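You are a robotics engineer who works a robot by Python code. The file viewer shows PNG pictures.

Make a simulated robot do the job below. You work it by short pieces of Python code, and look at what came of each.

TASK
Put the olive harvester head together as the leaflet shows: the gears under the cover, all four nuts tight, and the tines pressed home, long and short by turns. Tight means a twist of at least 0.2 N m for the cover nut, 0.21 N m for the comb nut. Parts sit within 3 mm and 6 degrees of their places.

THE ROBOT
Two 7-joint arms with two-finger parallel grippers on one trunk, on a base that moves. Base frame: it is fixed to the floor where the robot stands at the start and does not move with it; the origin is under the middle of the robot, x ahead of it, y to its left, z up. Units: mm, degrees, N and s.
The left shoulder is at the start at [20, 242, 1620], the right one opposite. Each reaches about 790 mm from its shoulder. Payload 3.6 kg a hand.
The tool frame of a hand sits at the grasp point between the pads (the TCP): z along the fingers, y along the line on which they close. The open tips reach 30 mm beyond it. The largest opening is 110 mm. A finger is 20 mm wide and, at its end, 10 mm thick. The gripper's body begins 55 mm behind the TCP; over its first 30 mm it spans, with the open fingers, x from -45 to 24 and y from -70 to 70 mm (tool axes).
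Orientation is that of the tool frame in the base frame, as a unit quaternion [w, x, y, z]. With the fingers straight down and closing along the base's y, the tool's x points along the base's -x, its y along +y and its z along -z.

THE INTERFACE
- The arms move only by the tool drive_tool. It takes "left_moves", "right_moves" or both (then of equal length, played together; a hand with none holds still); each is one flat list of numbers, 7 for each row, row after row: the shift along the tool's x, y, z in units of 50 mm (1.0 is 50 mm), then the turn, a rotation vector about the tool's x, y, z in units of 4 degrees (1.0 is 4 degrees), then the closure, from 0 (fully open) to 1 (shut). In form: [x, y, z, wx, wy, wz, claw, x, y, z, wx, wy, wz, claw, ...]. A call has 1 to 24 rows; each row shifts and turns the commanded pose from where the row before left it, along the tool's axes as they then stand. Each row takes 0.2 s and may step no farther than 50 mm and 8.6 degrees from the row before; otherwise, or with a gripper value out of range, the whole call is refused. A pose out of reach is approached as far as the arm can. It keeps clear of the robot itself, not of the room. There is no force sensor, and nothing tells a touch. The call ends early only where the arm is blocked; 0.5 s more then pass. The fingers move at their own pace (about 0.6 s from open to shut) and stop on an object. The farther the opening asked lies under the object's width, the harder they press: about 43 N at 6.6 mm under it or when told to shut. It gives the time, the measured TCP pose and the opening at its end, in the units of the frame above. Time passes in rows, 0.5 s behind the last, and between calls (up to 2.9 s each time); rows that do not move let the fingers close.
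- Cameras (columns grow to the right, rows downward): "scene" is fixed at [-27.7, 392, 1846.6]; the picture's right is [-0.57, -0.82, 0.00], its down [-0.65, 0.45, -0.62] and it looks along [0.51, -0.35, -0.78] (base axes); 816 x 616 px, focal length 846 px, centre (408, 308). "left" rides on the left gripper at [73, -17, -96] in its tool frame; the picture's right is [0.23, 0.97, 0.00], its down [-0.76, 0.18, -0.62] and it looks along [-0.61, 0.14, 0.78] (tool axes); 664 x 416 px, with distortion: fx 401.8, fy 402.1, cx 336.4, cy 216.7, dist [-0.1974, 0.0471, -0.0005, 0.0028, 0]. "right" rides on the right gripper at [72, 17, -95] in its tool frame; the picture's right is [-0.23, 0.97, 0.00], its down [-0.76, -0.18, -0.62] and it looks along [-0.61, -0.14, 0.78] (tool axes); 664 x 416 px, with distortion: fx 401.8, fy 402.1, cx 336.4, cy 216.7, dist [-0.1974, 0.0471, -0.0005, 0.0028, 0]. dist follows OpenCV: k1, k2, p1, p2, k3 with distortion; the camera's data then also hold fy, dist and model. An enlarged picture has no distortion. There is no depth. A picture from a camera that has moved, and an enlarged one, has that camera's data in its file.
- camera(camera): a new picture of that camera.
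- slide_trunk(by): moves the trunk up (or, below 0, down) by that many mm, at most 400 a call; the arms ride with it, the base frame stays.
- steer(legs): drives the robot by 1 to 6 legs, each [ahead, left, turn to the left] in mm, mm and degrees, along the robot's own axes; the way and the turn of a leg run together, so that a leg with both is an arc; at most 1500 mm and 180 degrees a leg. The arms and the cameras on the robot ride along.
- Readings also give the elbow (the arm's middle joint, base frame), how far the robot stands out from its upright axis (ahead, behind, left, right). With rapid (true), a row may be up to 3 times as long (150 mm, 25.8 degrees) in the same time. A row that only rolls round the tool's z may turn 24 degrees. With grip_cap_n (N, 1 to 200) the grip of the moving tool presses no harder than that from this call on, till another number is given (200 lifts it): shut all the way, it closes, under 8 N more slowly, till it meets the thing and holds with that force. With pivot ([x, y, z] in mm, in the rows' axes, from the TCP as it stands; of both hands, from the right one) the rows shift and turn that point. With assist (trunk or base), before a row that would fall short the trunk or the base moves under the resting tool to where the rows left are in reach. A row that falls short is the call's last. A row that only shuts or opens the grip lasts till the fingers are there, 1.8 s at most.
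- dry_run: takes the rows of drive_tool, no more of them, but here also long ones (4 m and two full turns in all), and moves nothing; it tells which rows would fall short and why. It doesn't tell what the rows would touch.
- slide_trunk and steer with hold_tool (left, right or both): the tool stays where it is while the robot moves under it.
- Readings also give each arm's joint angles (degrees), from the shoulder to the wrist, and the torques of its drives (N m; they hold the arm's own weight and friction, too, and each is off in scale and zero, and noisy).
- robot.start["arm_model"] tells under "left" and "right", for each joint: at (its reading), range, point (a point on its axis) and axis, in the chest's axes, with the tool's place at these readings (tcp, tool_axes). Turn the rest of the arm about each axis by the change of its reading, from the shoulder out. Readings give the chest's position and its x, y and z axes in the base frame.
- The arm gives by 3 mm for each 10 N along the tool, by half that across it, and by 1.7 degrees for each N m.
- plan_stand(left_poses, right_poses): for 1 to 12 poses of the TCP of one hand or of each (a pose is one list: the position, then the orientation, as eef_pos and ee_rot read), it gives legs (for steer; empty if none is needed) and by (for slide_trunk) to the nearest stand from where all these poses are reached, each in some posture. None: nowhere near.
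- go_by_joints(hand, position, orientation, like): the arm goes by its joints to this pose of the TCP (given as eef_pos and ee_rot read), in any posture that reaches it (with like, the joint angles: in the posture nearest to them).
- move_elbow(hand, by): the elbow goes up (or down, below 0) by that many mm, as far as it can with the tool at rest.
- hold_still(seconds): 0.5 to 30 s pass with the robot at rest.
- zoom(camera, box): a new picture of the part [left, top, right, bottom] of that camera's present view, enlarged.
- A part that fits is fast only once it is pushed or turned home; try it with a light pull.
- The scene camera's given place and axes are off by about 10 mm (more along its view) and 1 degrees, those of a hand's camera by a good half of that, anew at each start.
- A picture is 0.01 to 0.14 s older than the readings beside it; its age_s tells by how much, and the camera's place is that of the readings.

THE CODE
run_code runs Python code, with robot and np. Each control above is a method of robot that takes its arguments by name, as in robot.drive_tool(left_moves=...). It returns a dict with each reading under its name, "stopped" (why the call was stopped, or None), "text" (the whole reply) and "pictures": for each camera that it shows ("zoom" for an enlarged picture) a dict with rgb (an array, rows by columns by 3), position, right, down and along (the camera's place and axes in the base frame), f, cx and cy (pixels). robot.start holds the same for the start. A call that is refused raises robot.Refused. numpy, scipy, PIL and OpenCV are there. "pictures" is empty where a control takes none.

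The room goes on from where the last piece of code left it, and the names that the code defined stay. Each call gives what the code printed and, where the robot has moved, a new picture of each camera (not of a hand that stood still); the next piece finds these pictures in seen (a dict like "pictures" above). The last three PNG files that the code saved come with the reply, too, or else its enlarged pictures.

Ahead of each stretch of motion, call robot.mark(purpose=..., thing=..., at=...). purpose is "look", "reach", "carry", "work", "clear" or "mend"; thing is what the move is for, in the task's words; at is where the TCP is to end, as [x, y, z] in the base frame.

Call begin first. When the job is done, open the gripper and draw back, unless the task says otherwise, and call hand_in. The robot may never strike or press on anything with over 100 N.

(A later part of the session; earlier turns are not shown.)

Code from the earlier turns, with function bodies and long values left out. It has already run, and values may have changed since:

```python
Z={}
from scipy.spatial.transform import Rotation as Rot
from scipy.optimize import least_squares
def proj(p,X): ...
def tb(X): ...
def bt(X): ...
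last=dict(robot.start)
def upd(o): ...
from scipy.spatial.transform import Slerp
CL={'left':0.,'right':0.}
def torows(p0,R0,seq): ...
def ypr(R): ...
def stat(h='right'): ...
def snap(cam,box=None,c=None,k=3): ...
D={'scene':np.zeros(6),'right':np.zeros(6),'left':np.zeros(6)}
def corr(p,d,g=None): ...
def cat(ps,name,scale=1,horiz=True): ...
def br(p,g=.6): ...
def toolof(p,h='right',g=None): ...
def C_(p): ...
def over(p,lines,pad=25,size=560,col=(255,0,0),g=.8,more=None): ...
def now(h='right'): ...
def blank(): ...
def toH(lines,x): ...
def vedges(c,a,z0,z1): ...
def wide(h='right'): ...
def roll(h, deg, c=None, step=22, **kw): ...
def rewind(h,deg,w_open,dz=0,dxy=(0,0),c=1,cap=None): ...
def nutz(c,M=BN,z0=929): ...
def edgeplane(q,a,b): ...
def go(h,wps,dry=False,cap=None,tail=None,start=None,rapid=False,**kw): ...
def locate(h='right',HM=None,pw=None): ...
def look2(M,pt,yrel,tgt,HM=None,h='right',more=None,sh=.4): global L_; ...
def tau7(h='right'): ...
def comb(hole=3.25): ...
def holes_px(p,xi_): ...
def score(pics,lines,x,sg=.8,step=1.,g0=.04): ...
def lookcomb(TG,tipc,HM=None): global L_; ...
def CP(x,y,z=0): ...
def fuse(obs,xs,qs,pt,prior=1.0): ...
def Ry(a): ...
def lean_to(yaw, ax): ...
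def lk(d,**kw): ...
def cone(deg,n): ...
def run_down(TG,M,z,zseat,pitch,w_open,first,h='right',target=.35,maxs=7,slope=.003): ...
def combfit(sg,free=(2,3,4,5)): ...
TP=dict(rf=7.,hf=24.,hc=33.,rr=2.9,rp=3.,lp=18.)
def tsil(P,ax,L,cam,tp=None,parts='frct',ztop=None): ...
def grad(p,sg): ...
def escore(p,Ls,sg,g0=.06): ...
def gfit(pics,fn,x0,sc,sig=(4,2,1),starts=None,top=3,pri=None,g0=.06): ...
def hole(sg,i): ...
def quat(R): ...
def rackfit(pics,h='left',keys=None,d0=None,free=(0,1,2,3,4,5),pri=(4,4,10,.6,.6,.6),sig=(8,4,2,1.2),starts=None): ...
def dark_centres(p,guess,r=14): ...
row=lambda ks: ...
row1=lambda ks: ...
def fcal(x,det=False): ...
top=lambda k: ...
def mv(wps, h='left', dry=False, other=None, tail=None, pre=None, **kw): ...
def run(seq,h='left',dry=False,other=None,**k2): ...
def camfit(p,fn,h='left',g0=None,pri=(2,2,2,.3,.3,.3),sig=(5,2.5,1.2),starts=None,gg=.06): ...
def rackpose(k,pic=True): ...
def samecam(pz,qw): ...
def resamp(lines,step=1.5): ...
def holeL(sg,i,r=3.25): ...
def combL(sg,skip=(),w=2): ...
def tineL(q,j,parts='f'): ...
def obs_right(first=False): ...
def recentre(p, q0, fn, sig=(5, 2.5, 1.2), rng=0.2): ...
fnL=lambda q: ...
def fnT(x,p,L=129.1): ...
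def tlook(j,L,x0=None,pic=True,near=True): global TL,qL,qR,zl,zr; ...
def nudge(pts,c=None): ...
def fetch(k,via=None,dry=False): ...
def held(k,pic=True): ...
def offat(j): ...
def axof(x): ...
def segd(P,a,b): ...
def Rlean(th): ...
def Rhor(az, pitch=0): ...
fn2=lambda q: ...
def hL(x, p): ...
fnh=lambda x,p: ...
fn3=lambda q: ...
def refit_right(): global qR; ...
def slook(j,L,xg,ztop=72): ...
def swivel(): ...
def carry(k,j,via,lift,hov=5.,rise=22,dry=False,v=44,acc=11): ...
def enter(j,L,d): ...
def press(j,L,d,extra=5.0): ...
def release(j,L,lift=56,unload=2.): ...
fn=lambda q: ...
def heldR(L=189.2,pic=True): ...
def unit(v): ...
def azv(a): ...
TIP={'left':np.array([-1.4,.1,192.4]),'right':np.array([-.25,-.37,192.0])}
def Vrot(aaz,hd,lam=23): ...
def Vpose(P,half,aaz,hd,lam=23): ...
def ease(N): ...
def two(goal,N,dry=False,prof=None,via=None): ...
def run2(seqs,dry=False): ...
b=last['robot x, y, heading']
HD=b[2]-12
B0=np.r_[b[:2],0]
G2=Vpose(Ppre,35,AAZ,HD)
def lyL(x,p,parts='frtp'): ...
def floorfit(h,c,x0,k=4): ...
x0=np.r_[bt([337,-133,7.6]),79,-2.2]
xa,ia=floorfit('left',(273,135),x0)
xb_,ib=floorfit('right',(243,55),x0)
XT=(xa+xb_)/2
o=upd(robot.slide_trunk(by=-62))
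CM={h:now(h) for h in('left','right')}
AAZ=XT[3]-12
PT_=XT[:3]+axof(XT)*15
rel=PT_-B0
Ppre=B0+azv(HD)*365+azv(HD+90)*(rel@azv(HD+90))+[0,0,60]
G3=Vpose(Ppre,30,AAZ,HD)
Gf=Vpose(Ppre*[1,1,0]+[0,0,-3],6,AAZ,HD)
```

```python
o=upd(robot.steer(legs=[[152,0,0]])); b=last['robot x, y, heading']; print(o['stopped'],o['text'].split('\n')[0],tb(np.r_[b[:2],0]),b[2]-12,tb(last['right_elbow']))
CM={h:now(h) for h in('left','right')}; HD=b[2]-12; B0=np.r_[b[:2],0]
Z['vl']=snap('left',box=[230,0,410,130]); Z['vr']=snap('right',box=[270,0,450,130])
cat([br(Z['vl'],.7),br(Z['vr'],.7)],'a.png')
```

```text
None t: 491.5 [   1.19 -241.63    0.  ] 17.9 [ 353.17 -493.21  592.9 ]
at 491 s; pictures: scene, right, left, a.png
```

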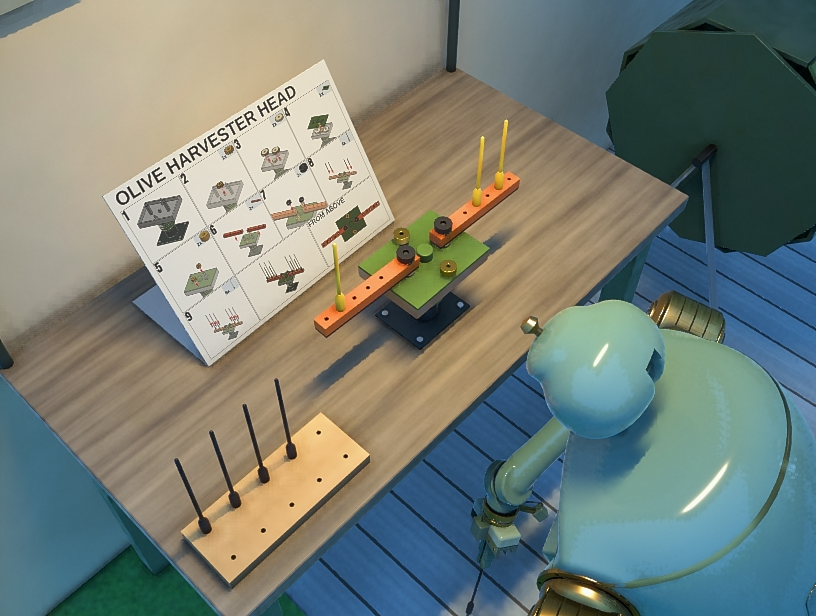

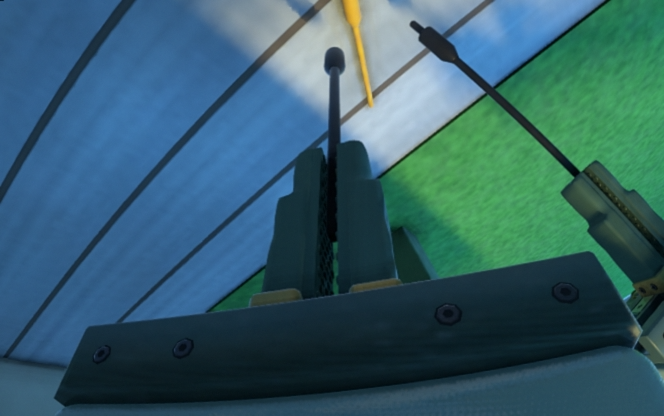

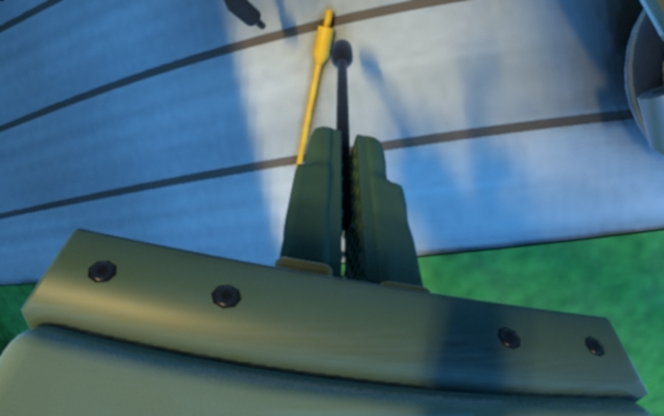

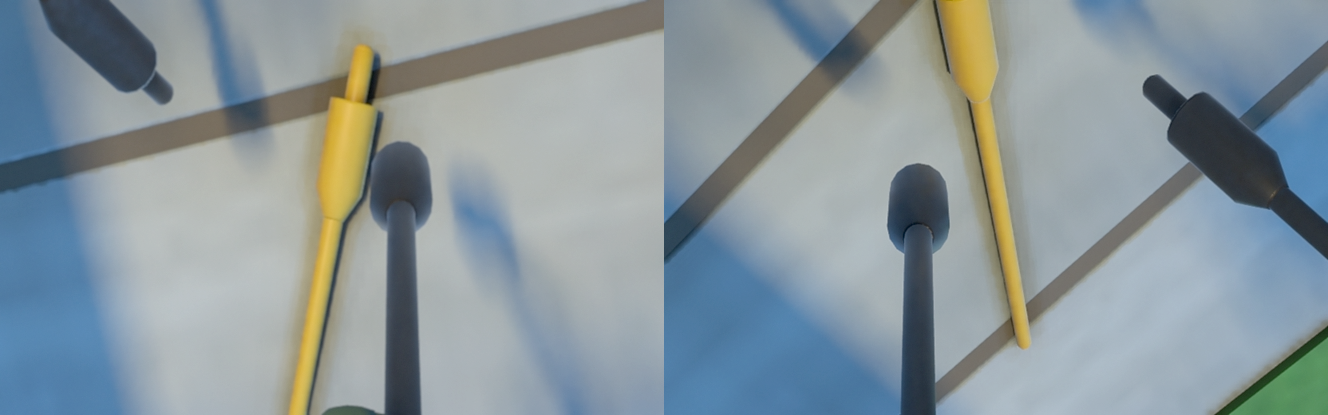

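```python
def tsil2(P,ax,L,cam,parts,ztop=None):
    ax=unit(ax); tp=dict(TP,hf=21.5); out=tsil(P,ax,L,cam,tp,parts=parts.replace('b',''),ztop=ztop) if False else []
    d=cam-P; a=unit(d-ax*(d@ax)); n=np.cross(ax,a); th=np.radians(np.linspace(-85,85,21))[:,None]; s=np.linspace(0,1,16)[:,None]; below=d@ax<0
    if 'f' in parts: out+=[P+sg*n*6.85+ax*(1+s*20) for sg in(1,-1)]+[P+6.85*(np.cos(th)*a+np.sin(th)*n)]
    if 'k' in parts: out+=[P+sg*n*(6.85-3.7*s[::2])+ax*(22.5+9*s[::2]) for sg in(1,-1)]
    if 'c' in parts: out+=[P+ax*32+3.02*(np.cos(th)*a+np.sin(th)*n)]
    if 'r' in parts: z0=50 if 'c' in parts else 34; z1=ztop or L-3; out+=[P+sg*n*2.72+ax*(z0+np.linspace(0,1,30)[:,None]*(z1-z0)) for sg in(1,-1)]
    if 'p' in parts: out+=[P+sg*n*2.9-ax*(5+8.5*s[::2]) for sg in(1,-1)]+[P-ax*14.5+2.5*(np.cos(th[::2])*a*(-1 if below else 1)+np.sin(th[::2])*n)]
    if 't' in parts:
        c=P+ax*(L-2.72); v=unit(cam-c); up=np.cross(v,n); up*=np.sign(up@ax); out+=[c+2.72*(np.cos(th)*up+np.sin(th)*n)]
    return out
def fit2d(q,P,ax,L,parts,rng=4,ztop=None,arng=(0,),sig=(4,2,1.2)):
    los=unit(P-q['position']); e1=unit(np.cross(q['down'],los)); e2=np.cross(los,e1)
    mk=lambda y:(P+y[0]*e1+y[1]*e2,Rot.from_rotvec(np.radians(y[2])*los).as_matrix()@ax)
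    f=lambda y,p:tsil2(*mk(y),L,p['position'],parts,ztop)
    g_=np.linspace(-rng,rng,max(3,int(2*rng/1.2)+1))
    y,s=gfit([q],f,[0,0,0],[1,1,1],sig=sig,starts=[np.array([a,b,c],float) for a in g_ for b in g_ for c in arng],top=4,pri=np.array([rng*1.5,rng*1.5,max(3,2*max(arng))]))
    P2,a2=mk(y); return np.array([proj(q,P2),proj(q,P2+45*a2)]),s,f(y,q)
VS={}
def vlook(XTg,rng=4,onfloor=True,arng=(-2,0,2),tparts='fkrp',loaded=False,pic=True):
    pics={'left':snap('left',box=[250,0,410,115]),'right':snap('right',box=[275,0,435,115])}; Q={h:C_(pics[h]) for h in pics}; TW={h:toolof(pics[h],h) for h in pics}
    own={h:TIP[h]-[0,0,14.5] for h in pics}; obs=[]; dr={h:[] for h in pics}
    for h in pics:
        for o_ in('left','right','T'):
            if o_=='T': P,ax,L,parts,zt,r_,ar=XTg[:3],axof(XTg),129.1,tparts,85,rng,arng
            else:
                t,R=TW[o_]; P=t+R@own[o_]+(VS['dfl'][o_] if loaded else 0); ax=-R[:,2]; L=189.2; parts='fcr' if o_==h else 'fkrp'; zt=110 if o_==h else 70; r_=2.5 if o_==h else 4; ar=(0,)
            uv,s,Ls=fit2d(Q[h],P,ax,L,parts,r_,zt,ar); obs.append((h,o_,uv,s)); dr[h]+=Ls
    def un(x):
        g={'left':x[:6],'right':x[6:12]}; T_={h:toolof(pics[h],h,g[h]) for h in pics}; ob={}
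        for i,h in enumerate(pics):
            t,R=T_[h]; e=x[12+3*i:15+3*i]; ob[h]=(t+R@(own[h]+e),unit(R@[-e[0]/165,-e[1]/165,-1]))
        ob['T']=(x[18:21],axof(x[18:23])); return g,T_,ob
    def f(x):
        g,T_,ob=un(x); r=[]
        for h,o_,uv,s in obs:
            q=corr(pics[h],D[h],g[h]); P,ax=ob[o_]; e=np.array([proj(q,P),proj(q,P+45*ax)])-uv; dirn=unit(uv[1]-uv[0]); nn=np.array([-dirn[1],dirn[0]])
            r+=[e[0]@nn/.7,e[0]@dirn/1.2,e[1]@nn/1.]
        r+=list(x[:6]/[1.2,1.2,1.2,.2,.2,.2])+list(x[6:12]/[1.2,1.2,1.2,.2,.2,.2])+list(x[12:18]/([4,8,.6]*2 if loaded else [1,1,.6]*2))
        if onfloor: r+=[(x[22]+2.2)/.3]
        return np.array(r)
    s_=least_squares(f,np.r_[np.zeros(18),XTg[:5]],loss='soft_l1',f_scale=2); x=s_.x; g,T_,ob=un(x)
    XT_=x[18:23]; a=axof(XT_); ah=unit(a*[1,1,0]); n=np.cross([0,0,1],ah); out={}
    print('scores',[round(o[3],2) for o in obs],'res',np.abs(s_.fun[:18]).max().round(1),'target',tb(XT_[:3]).round(1),'az',round(XT_[3]-12,1),'pitch',round(XT_[4],1))
    for i,h in enumerate(pics):
        P,ax=ob[h]; tip=P-14.5*ax; m=unit(np.cross(a,ax)); dist=abs((tip-XT_[:3])@m); A=np.linalg.lstsq(np.c_[a,-ax],tip-XT_[:3],rcond=None)[0]
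        out[h]=dict(tip=tip,ax=ax,t=T_[h][0],R=T_[h][1],off=tip-(CM[h][0]+CM[h][1]@TIP[h]),s=A[0],up=A[1],dist=dist,e=x[12+3*i:15+3*i])
        print('  ',h,'tip: along %.1f across %.1f z %.1f |'%((tip-XT_[:3])@ah,(tip-XT_[:3])@n,tip[2]),'gap %.2f at s=%.1f, %.1f above tip |'%(dist-9.75,A[0],A[1]),'in-hand',out[h]['e'].round(2),'tip-cmd (al,ac,z)',np.round([out[h]['off']@ah,out[h]['off']@n,out[h]['off'][2]],1))
    VS.update(out=out,XT=XT_,ah=ah,n=n)
    if pic: cat([over(Q[h],dr[h],size=640,g=.7,pad=30) for h in pics],'a.png')
    else: blank()
    return XT_,out
XT,vo=vlook(XT,rng=6)
```

```text
scores [np.float64(0.63), np.float64(0.29), np.float64(0.54), np.float64(0.37), np.float64(0.64), np.float64(0.39)] res 8.9 target [ 336.1 -126.8    7. ] az 66.4 pitch -2.3
   left tip: along 10.8 across 27.9 z 60.8 | gap 2.70 at s=-7.2, -61.8 above tip | in-hand [ 0.56 -0.05 -0.27] tip-cmd (al,ac,z) [ 0.8 -0.1  0.6]
   right tip: along 9.8 across -34.4 z 60.2 | gap 8.79 at s=28.7, -64.5 above tip | in-hand [-0.21 -0.1   0.22] tip-cmd (al,ac,z) [-1.  -0.5 -0.2]
at 491 s; pictures: a.png
```

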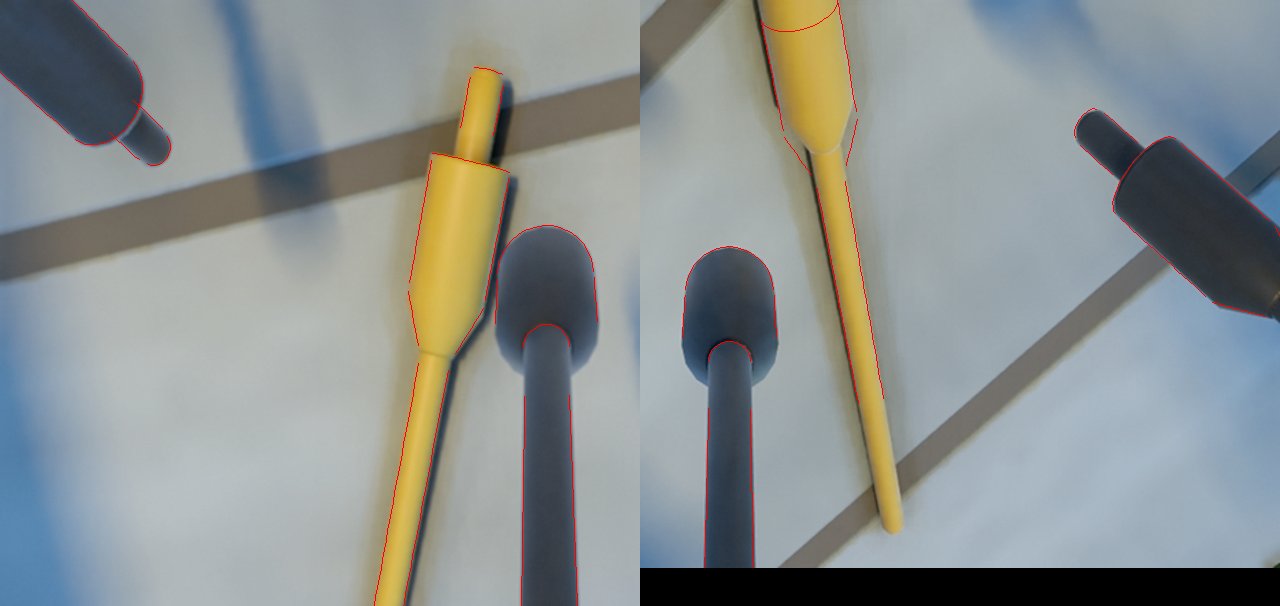

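```python
def tipgoal(spec,gain=1.):
    XT_,ah,n,out=VS['XT'],VS['ah'],VS['n'],VS['out']; G_={}
    for h,(al,ac,z) in spec.items():
        w=XT_[:3]+al*ah+ac*n; w[2]=z; G_[h]=(CM[h][0]+gain*(w-out[h]['tip']),CM[h][1])
    return G_
two(tipgoal({'left':(15,17,8),'right':(15,-17,8)}),6)
XT,vo=vlook(XT,rng=4)
```

```text
left cmd [303.  -36.7 185. ] read-cmd [-1.1  1.1  0.1] w 4.1 q [27, 15, -48, 62, 50, -42, 77] elbow [ 99. 109. 572.]
right cmd [ 379.7 -189.7  185.2] read-cmd [-1.2 -0.5  0.4] w 4.5 q [41, 16, -72, 57, 54, -34, 1] elbow [ 343. -443.  579.]
t 493.2 extra 0.2
scores [np.float64(0.57), np.float64(0.32), np.float64(0.48), np.float64(0.61), np.float64(0.61), np.float64(0.55)] res 1.2 target [ 333.6 -130.1    5.4] az 66.3 pitch -2.2
   left tip: along 18.0 across 17.9 z 8.1 | gap 6.61 at s=15.7, -8.4 above tip | in-hand [ 0.37  0.03 -0.1 ] tip-cmd (al,ac,z) [-0.2  1.8  0.8]
   right tip: along 17.5 across -16.4 z 8.3 | gap 5.10 at s=20.1, -8.4 above tip | in-hand [ 0.25  0.04 -0.04] tip-cmd (al,ac,z) [-2.6  1.   0.2]
at 493 s; pictures: scene, right, left, a.png
```

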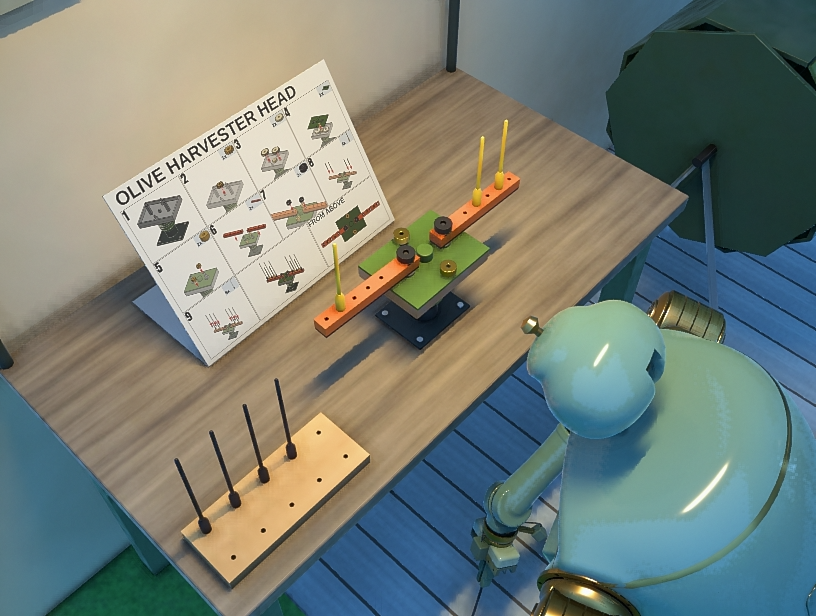

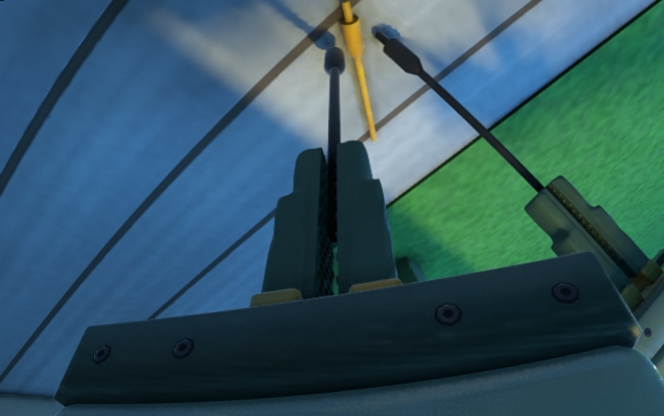

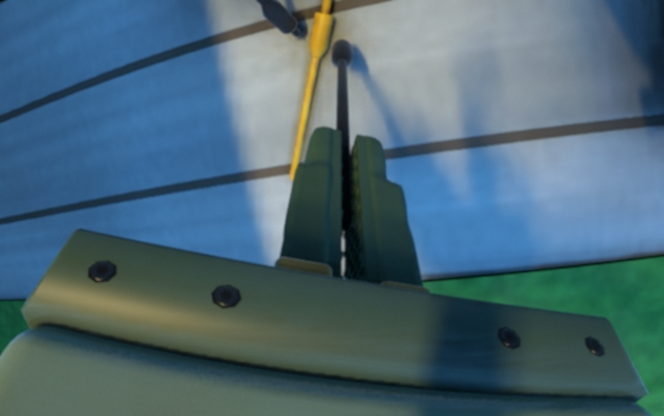

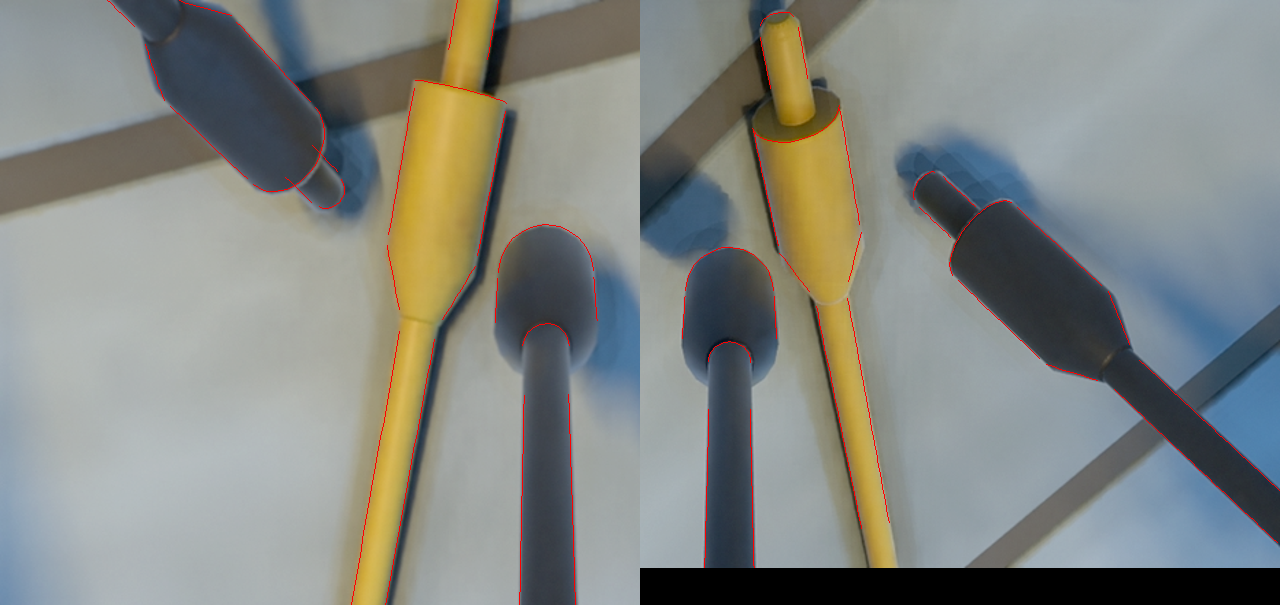

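```python
zc=VS['XT'][2]-.55
two(tipgoal({'left':(13.4,11,zc-5.5),'right':(15.6,-11,zc-5.5)}),4)
XT,vo=vlook(XT,rng=3)
```

```text
left cmd [307.4 -43.7 176.2] read-cmd [-0.4 -0.1  0.5] w 4.1 q [29, 13, -48, 57, 51, -40, 75] elbow [110.  99. 570.]
right cmd [ 373.9 -189.3  176.2] read-cmd [-0.4  0.6 -0.4] w 4.5 q [41, 14, -73, 53, 55, -31, -1] elbow [ 341. -432.  577.]
t 494.5 extra 0.2
scores [np.float64(0.55), np.float64(0.41), np.float64(0.46), np.float64(0.63), np.float64(0.59), np.float64(0.55)] res 0.4 target [ 334.  -130.2    5.9] az 66.5 pitch -2.2
   left tip: along 13.1 across 10.2 z 0.2 | gap 1.43 at s=14.0, 2.4 above tip | in-hand [0.51 0.05 0.09] tip-cmd (al,ac,z) [-0.4  0.6  1.6]
   right tip: along 16.7 across -11.7 z -1.4 | gap 3.33 at s=15.8, 3.4 above tip | in-hand [ 0.52  0.06 -0.1 ] tip-cmd (al,ac,z) [-1.4 -0.1 -0.6]
at 494 s; pictures: scene, right, left, a.png
```

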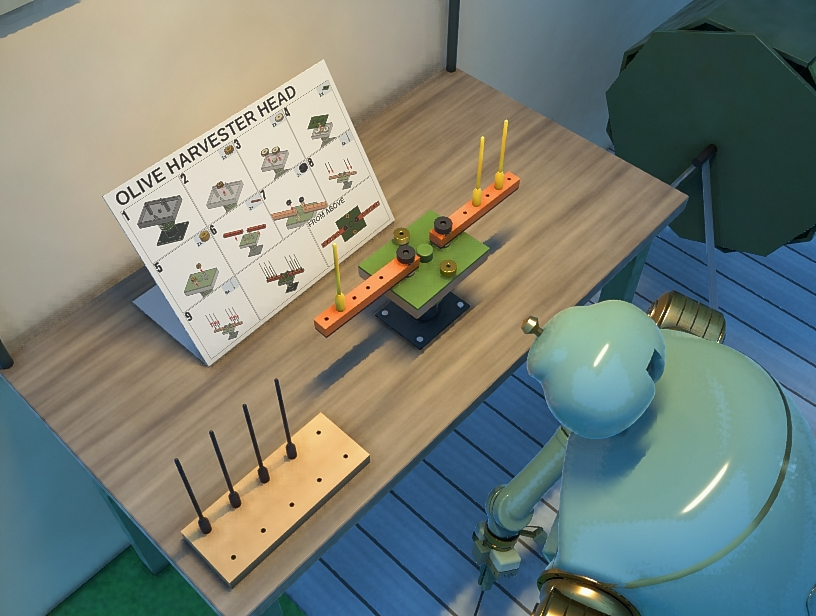

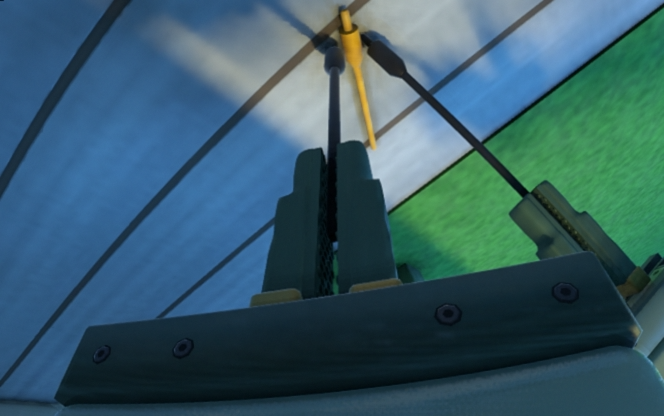

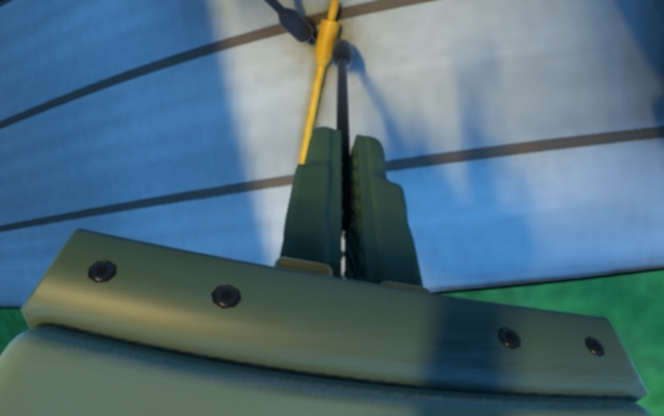

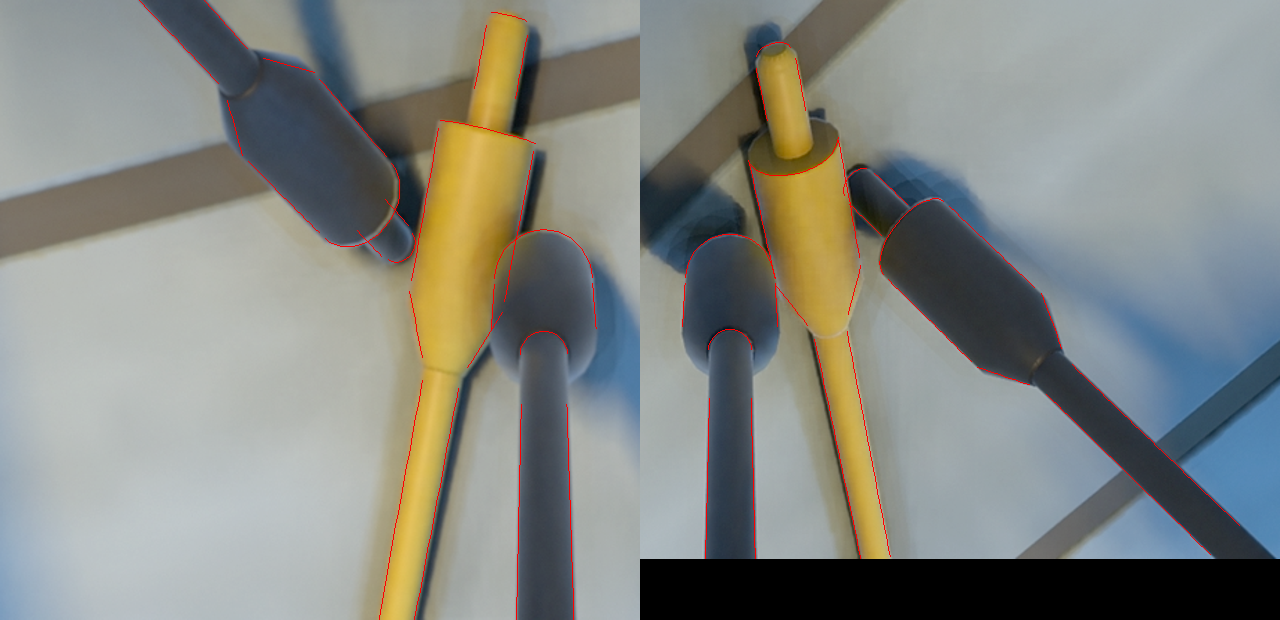

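```python
def vmove(steps,dry=False):
    # steps: list of (dL,dR) world offsets from the present commanded poses
    return run2({h:[(CM[h][0]+np.array(s_[i],float),CM[h][1],1) for s_ in steps] for i,h in enumerate(('left','right'))},dry)
ah,n=VS['ah'],VS['n']; up=np.array([0,0,1.])
cL=.4*ah-1.45*n-1.2*up; cR=-.9*ah+3.4*n
vmove([(cL*.5-.6*up,cR*.6),(cL,cR)]+[(cL-s_*n,cR+s_*n) for s_ in(1.2,2.4,3.5)])
VS['dfl']={'left':.8*n,'right':-.8*n}
print(last['left_joint torques'],last['right_joint torques'])
XT,vo=vlook(XT,rng=3,loaded=True)
```

```text
left cmd [312.1 -45.3 175. ] read-cmd [-1.8  1.1  1.1] w 4.1 q [30, 12, -48, 56, 52, -42, 75] elbow [118.  99. 570.]
right cmd [ 367.2 -187.3  176.2] read-cmd [ 0.6 -2.3  0.9] w 4.5 q [40, 14, -72, 54, 52, -31, 1] elbow [ 337. -436.  574.]
t 495.7 extra -0.1
[2.9, -2.76, 1.4, 2.73, 0.35, 0.47, -0.11] [3.17, -3.66, -0.28, 3.32, 0.24, -0.17, -0.05]
scores [np.float64(0.55), np.float64(0.39), np.float64(0.44), np.float64(0.59), np.float64(0.59), np.float64(0.53)] res 0.3 target [ 333.9 -129.6    5.6] az 66.0 pitch -2.2
   left tip: along 12.1 across 8.7 z -1.0 | gap 0.23 at s=13.4, 3.8 above tip | in-hand [ 0.51  0.44 -0.06] tip-cmd (al,ac,z) [-1.3  4.4  1.7]
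   right tip: along 15.3 across -9.1 z -1.1 | gap 0.58 at s=14.4, 3.7 above tip | in-hand [ 0.21 -0.38 -0.02] tip-cmd (al,ac,z) [-1.4 -4.1 -0.2]
at 496 s; pictures: scene, right, left, a.png
```

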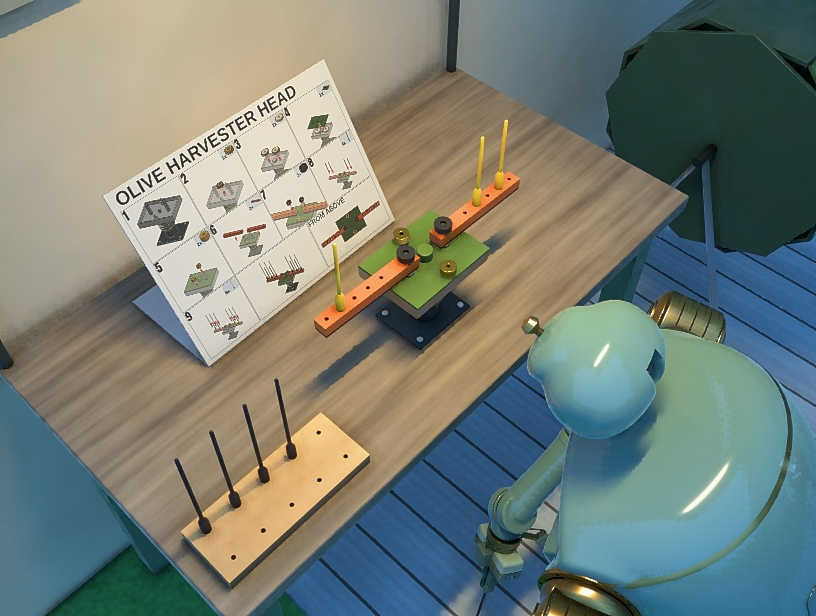

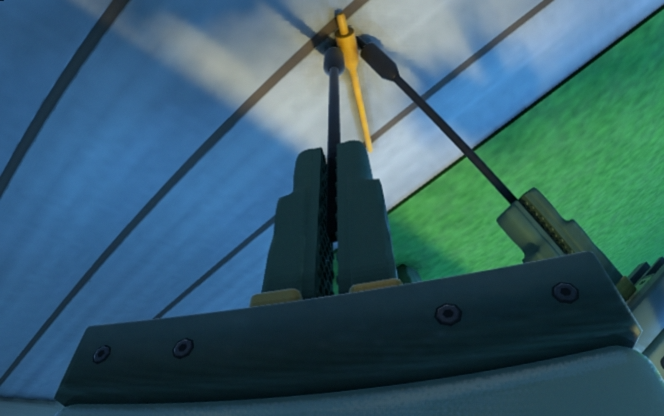

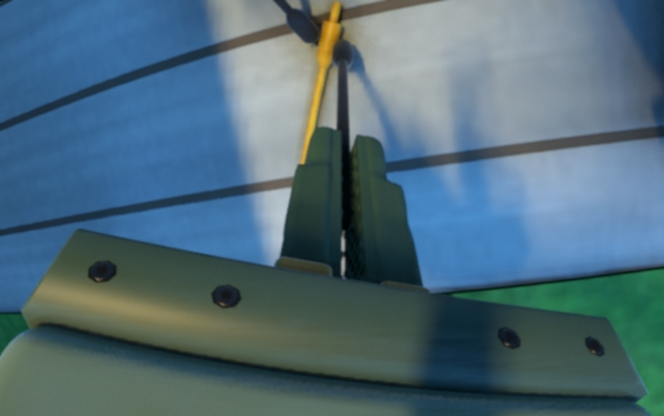

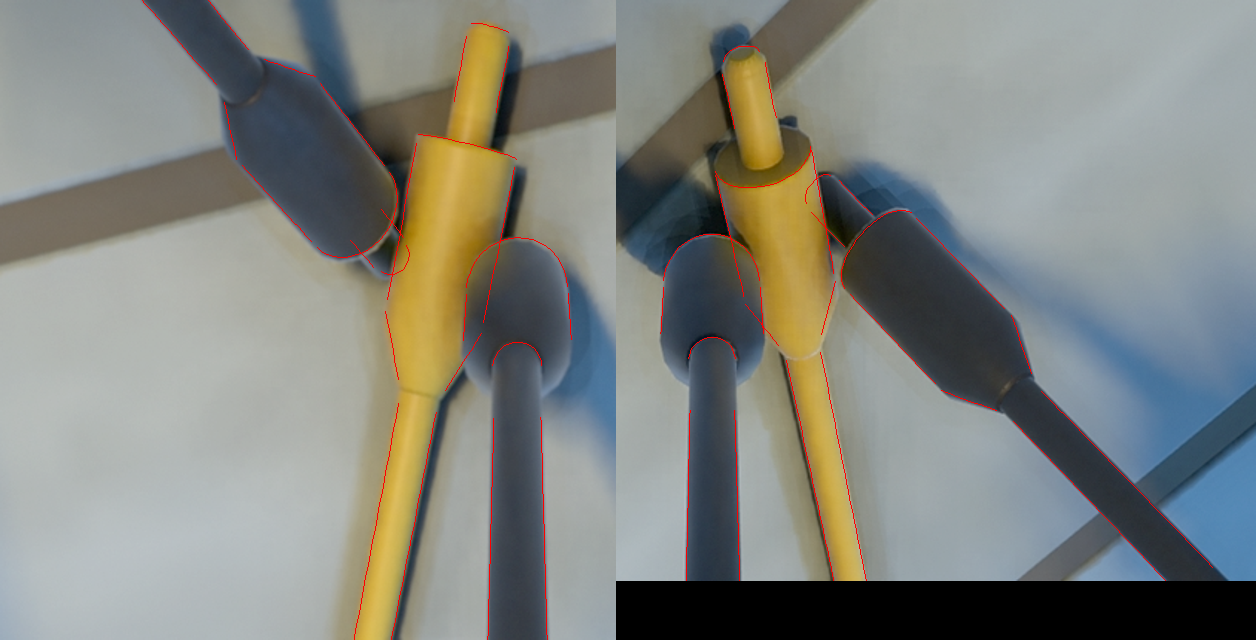

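```python
vmove([(z*up,z*up) for z in(1,2.5,4.5,7,10,12)])
print(last['left_joint torques'],last['right_joint torques'])
XT,vo=vlook(XT+[0,0,11,0,-2],rng=4,loaded=True,onfloor=False,arng=(-6,-3,0,3,6))
```

```text
left cmd [312.1 -45.3 187. ] read-cmd [-1.  -0.2  0.2] w 4.1 q [28, 14, -48, 61, 49, -44, 79] elbow [107. 103. 569.]
right cmd [ 367.2 -187.3  188.2] read-cmd [ 0.3 -0.8 -1.2] w 4.5 q [39, 16, -71, 59, 49, -35, 5] elbow [ 336. -446.  577.]
t 497.3 extra 0.1
[3.48, -2.25, 1.13, 3.58, 0.34, 0.36, -0.06] [3.84, -2.99, 0.26, 4.4, 0.32, 0.32, -0.05]
scores [np.float64(0.54), np.float64(0.38), np.float64(0.43), np.float64(0.61), np.float64(0.57), np.float64(0.5)] res 1.1 target [ 334.4 -129.1   19.8] az 65.6 pitch -10.0
   left tip: along 12.1 across 7.6 z 9.6 | gap -0.37 at s=14.4, 5.9 above tip | in-hand [ 0.5   0.32 -0.11] tip-cmd (al,ac,z) [-0.7  2.8  0.2]
   right tip: along 14.8 across -7.8 z 9.1 | gap -0.09 at s=13.7, 6.1 above tip | in-hand [ 0.04 -0.5  -0.07] tip-cmd (al,ac,z) [-1.3 -3.3 -2. ]
at 497 s; pictures: scene, right, left, a.png
```

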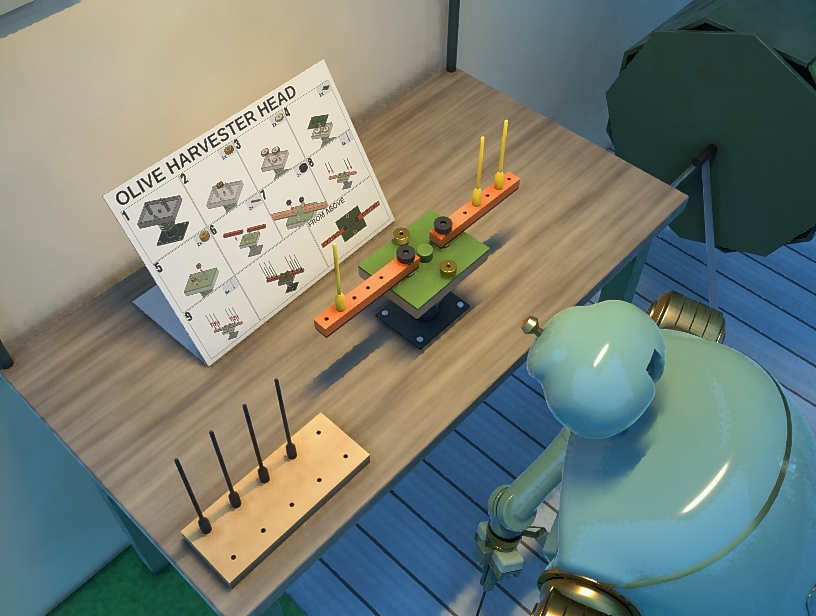

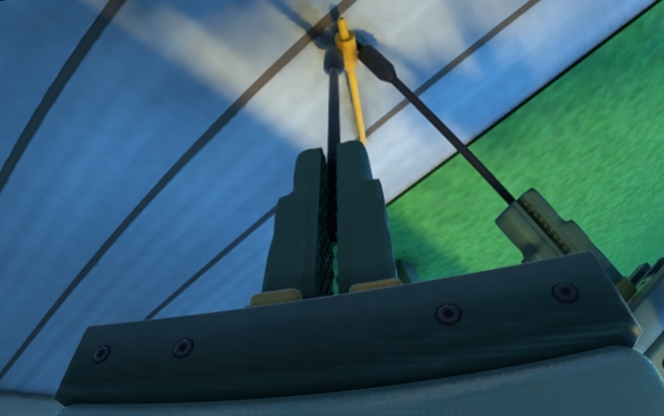

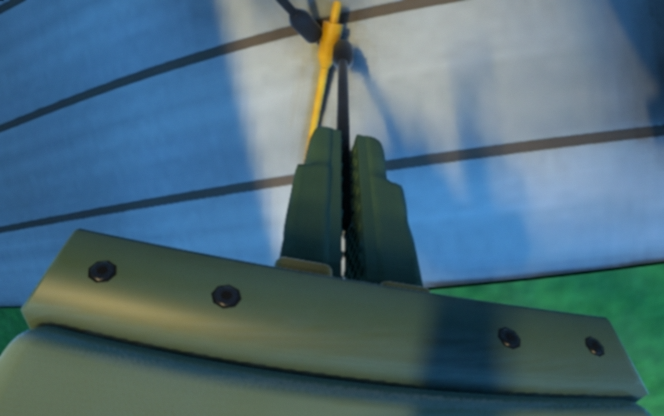

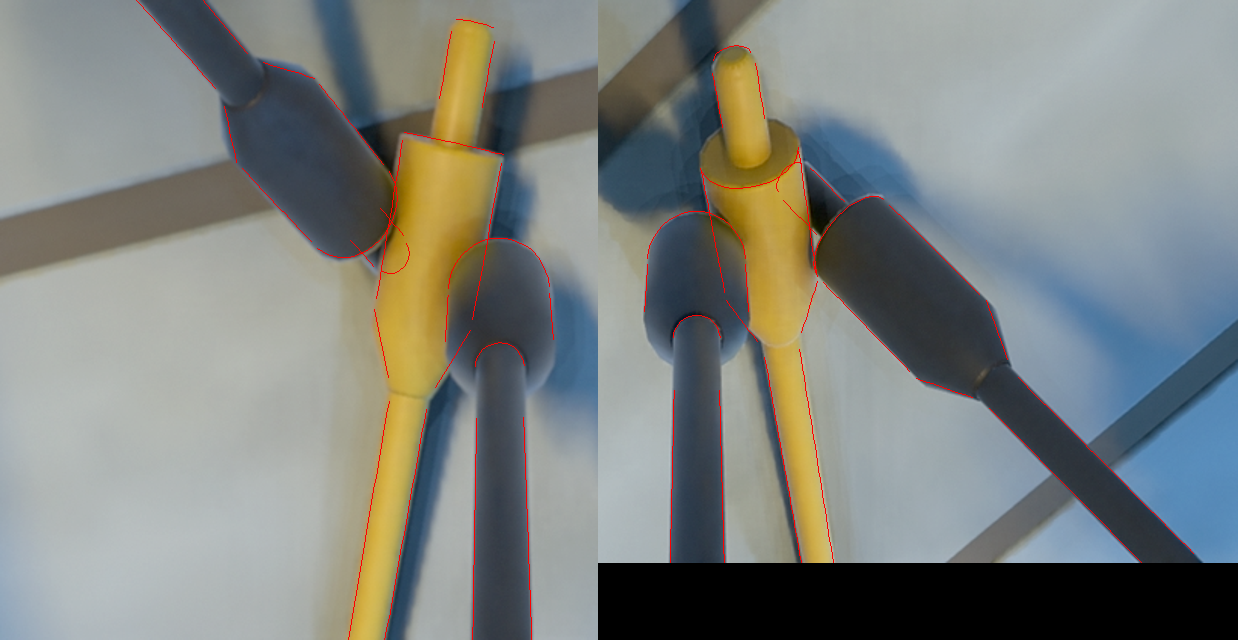

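```python
vmove([(z*up-s_*n,z*up+s_*n) for z,s_ in((0,.7),(1.5,1.3),(4,1.3),(8,1.3),(12,1.3),(16,1.3),(18,1.3))])
print(last['left_joint torques'],last['right_joint torques'])
XT,vo=vlook(XT+[0,0,20,0,-4],rng=4,loaded=True,onfloor=False,arng=(-6,-3,0,3,6))
```

```text
left cmd [313.3 -45.9 205. ] read-cmd [-1.   1.2  0. ] w 4.1 q [26, 15, -46, 68, 47, -49, 84] elbow [ 91. 112. 572.]
right cmd [ 366.  -186.8  206.2] read-cmd [-0.1 -1.8 -0.9] w 4.5 q [38, 18, -69, 66, 45, -40, 11] elbow [ 333. -461.  578.]
t 499.0 extra -0.0
[2.75, -2.51, 1.79, 4.58, 0.54, 0.52, -0.04] [3.16, -3.52, -0.01, 5.4, 0.56, 0.36, -0.06]
scores [np.float64(0.55), np.float64(0.34), np.float64(0.29), np.float64(0.6), np.float64(0.57), np.float64(0.27)] res 11.1 target [ 335.2 -127.7   23.5] az 59.1 pitch -5.8
   left tip: along 11.5 across 9.6 z 27.3 | gap -1.96 at s=9.9, -7.5 above tip | in-hand [ 0.59  0.65 -0.07] tip-cmd (al,ac,z) [ 0.8  4.7 -0.1]
   right tip: along 13.1 across -5.1 z 28.1 | gap -6.59 at s=15.2, -7.7 above tip | in-hand [-0.17 -0.74 -0.07] tip-cmd (al,ac,z) [-1.6 -3.8 -1.1]
at 499 s; pictures: scene, right, left, a.png
```

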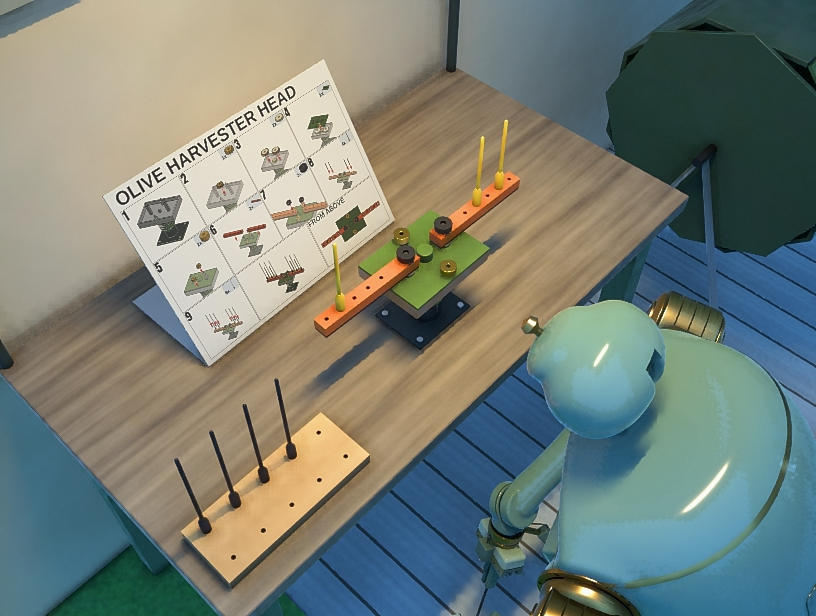

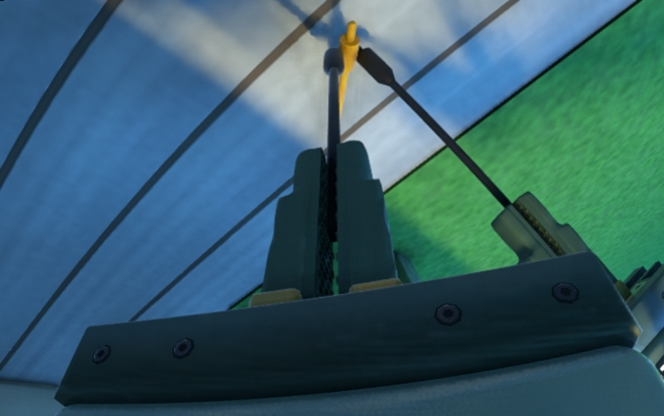

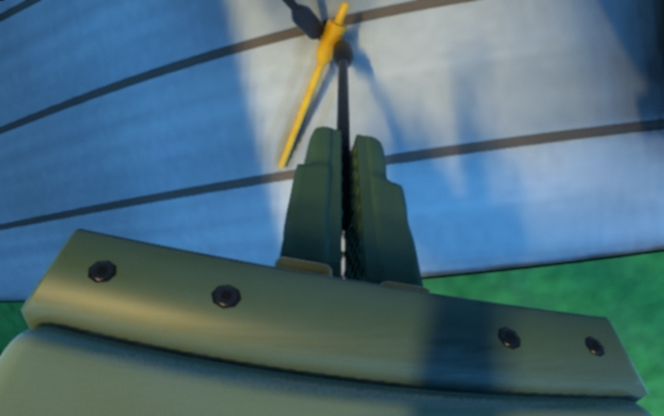

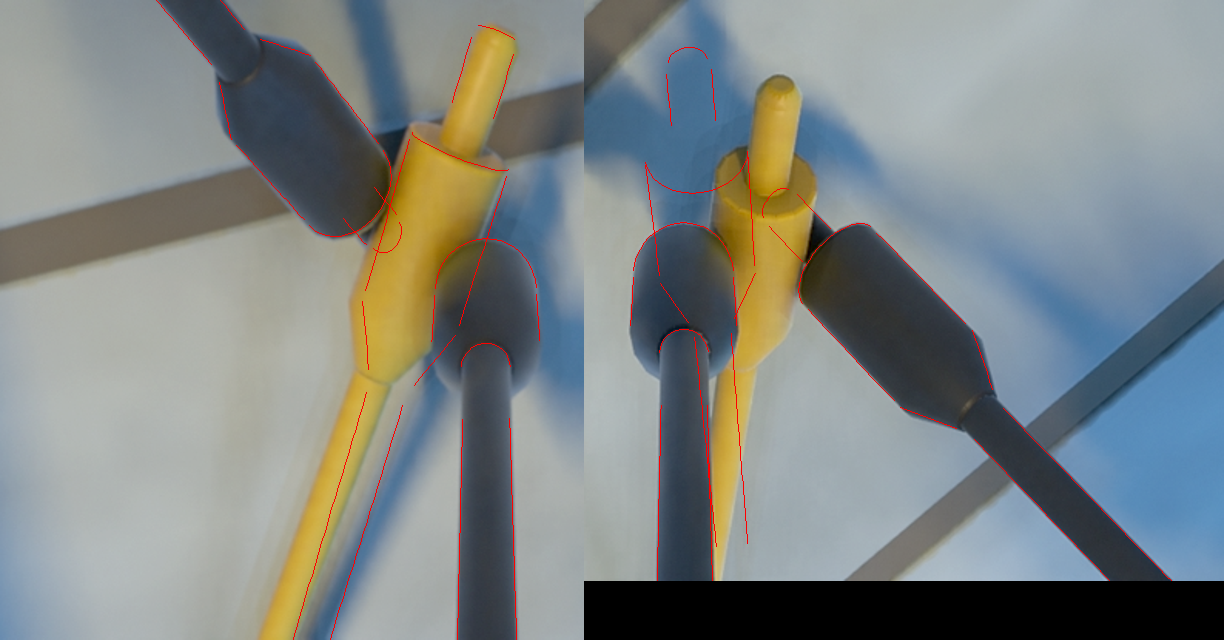

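```python
def tguess(az,pitch,s=14):
    o=VS['out']; c=(o['left']['tip']+o['right']['tip'])/2+[0,0,10.5]; x=np.r_[0,0,0,az+12,pitch]; x[:3]=c-s*axof(x); return x
XT,vo=vlook(tguess(53,-15),rng=4,loaded=True,onfloor=False,arng=(-8,-4,0,4,8))
XT,vo=vlook(XT,rng=2,loaded=True,onfloor=False)
print('rod tip',tb(XT[:3]+126.4*axof(XT)))
```

```text
scores [np.float64(0.55), np.float64(0.34), np.float64(0.44), np.float64(0.6), np.float64(0.57), np.float64(0.44)] res 0.5 target [ 331.6 -125.9   40.9] az 52.3 pitch -16.2
   left tip: along 11.0 across 7.0 z 27.2 | gap -0.05 at s=14.0, 7.5 above tip | in-hand [0.42 0.57 0.03] tip-cmd (al,ac,z) [ 0.1  4.9 -0.2]
   right tip: along 14.1 across -7.5 z 28.0 | gap 0.19 at s=14.3, 6.0 above tip | in-hand [ 0.12 -0.62 -0.13] tip-cmd (al,ac,z) [-1.5 -3.9 -1.1]
scores [np.float64(0.55), np.float64(0.34), np.float64(0.44), np.float64(0.6), np.float64(0.57), np.float64(0.45)] res 0.5 target [ 331.5 -126.1   41. ] az 52.3 pitch -16.1
   left tip: along 11.1 across 7.0 z 27.2 | gap -0.03 at s=14.2, 7.5 above tip | in-hand [0.42 0.57 0.03] tip-cmd (al,ac,z) [ 0.1  4.8 -0.1]
   right tip: along 14.3 across -7.5 z 28.0 | gap 0.18 at s=14.5, 6.1 above tip | in-hand [ 0.09 -0.63 -0.1 ] tip-cmd (al,ac,z) [-1.4 -3.9 -1.1]
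rod tip [405.79 -30.04   5.84]
at 499 s; pictures: a.png
```

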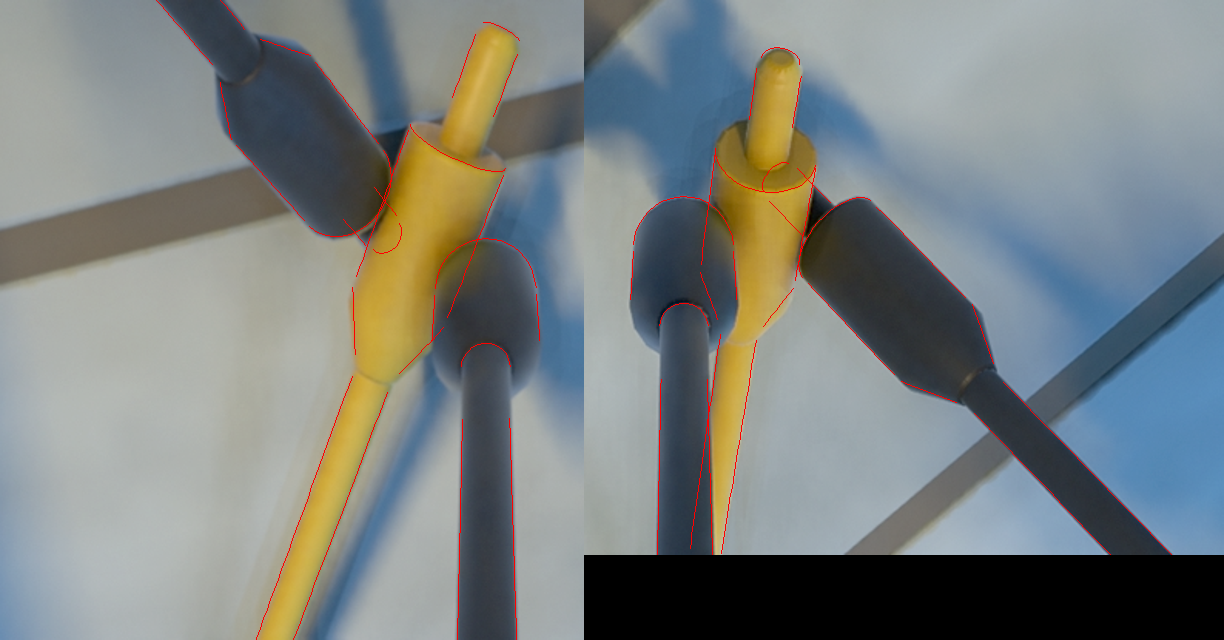

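```python
vmove([(z*up,z*up) for z in(2,6,11,16,21,24,25)])
XT,vo=vlook(XT+[0,0,25,0,-2],rng=4,loaded=True,onfloor=False,arng=(-8,-4,0,4,8),pic=False); print('rod tip',tb(XT[:3]+126.4*axof(XT)))
upd(robot.hold_still(seconds=2))
XT,vo=vlook(XT,rng=3,loaded=True,onfloor=False,arng=(-4,0,4)); print('rod tip',tb(XT[:3]+126.4*axof(XT)))
```

```text
left cmd [313.3 -45.9 230. ] read-cmd [ 0.1  0.2 -0.3] w 4.1 q [24, 18, -45, 77, 46, -55, 89] elbow [ 80. 120. 576.]
right cmd [ 366.  -186.8  231.2] read-cmd [ 0.8 -0.5  0.7] w 4.5 q [36, 22, -68, 76, 44, -46, 16] elbow [ 333. -481.  583.]
t 500.7 extra -0.0
scores [np.float64(0.57), np.float64(0.36), np.float64(0.46), np.float64(0.61), np.float64(0.57), np.float64(0.51)] res 0.5 target [ 333.6 -127.1   66.3] az 54.3 pitch -15.1
   left tip: along 11.2 across 6.8 z 52.5 | gap -0.13 at s=14.3, 7.9 above tip | in-hand [ 0.46  0.56 -0.12] tip-cmd (al,ac,z) [0.5 2.8 0.2]
   right tip: along 14.7 across -7.4 z 53.4 | gap 0.08 at s=14.6, 6.4 above tip | in-hand [ 0.1  -0.6   0.09] tip-cmd (al,ac,z) [-0.5 -5.5 -0.7]
rod tip [404.72 -27.93  33.37]
scores [np.float64(0.57), np.float64(0.37), np.float64(0.46), np.float64(0.62), np.float64(0.57), np.float64(0.5)] res 0.6 target [ 333.3 -126.5   65.8] az 53.4 pitch -14.2
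   left tip: along 11.0 across 6.7 z 52.2 | gap -0.19 at s=14.0, 8.0 above tip | in-hand [ 0.43  0.56 -0.09] tip-cmd (al,ac,z) [ 0.7  3.1 -0.2]
   right tip: along 14.3 across -7.6 z 53.7 | gap 0.16 at s=14.2, 5.9 above tip | in-hand [ 0.05 -0.73  0.05] tip-cmd (al,ac,z) [-0.7 -5.4 -0.5]
rod tip [406.3  -28.11  34.89]
at 503 s; pictures: scene, right, left, a.png
```

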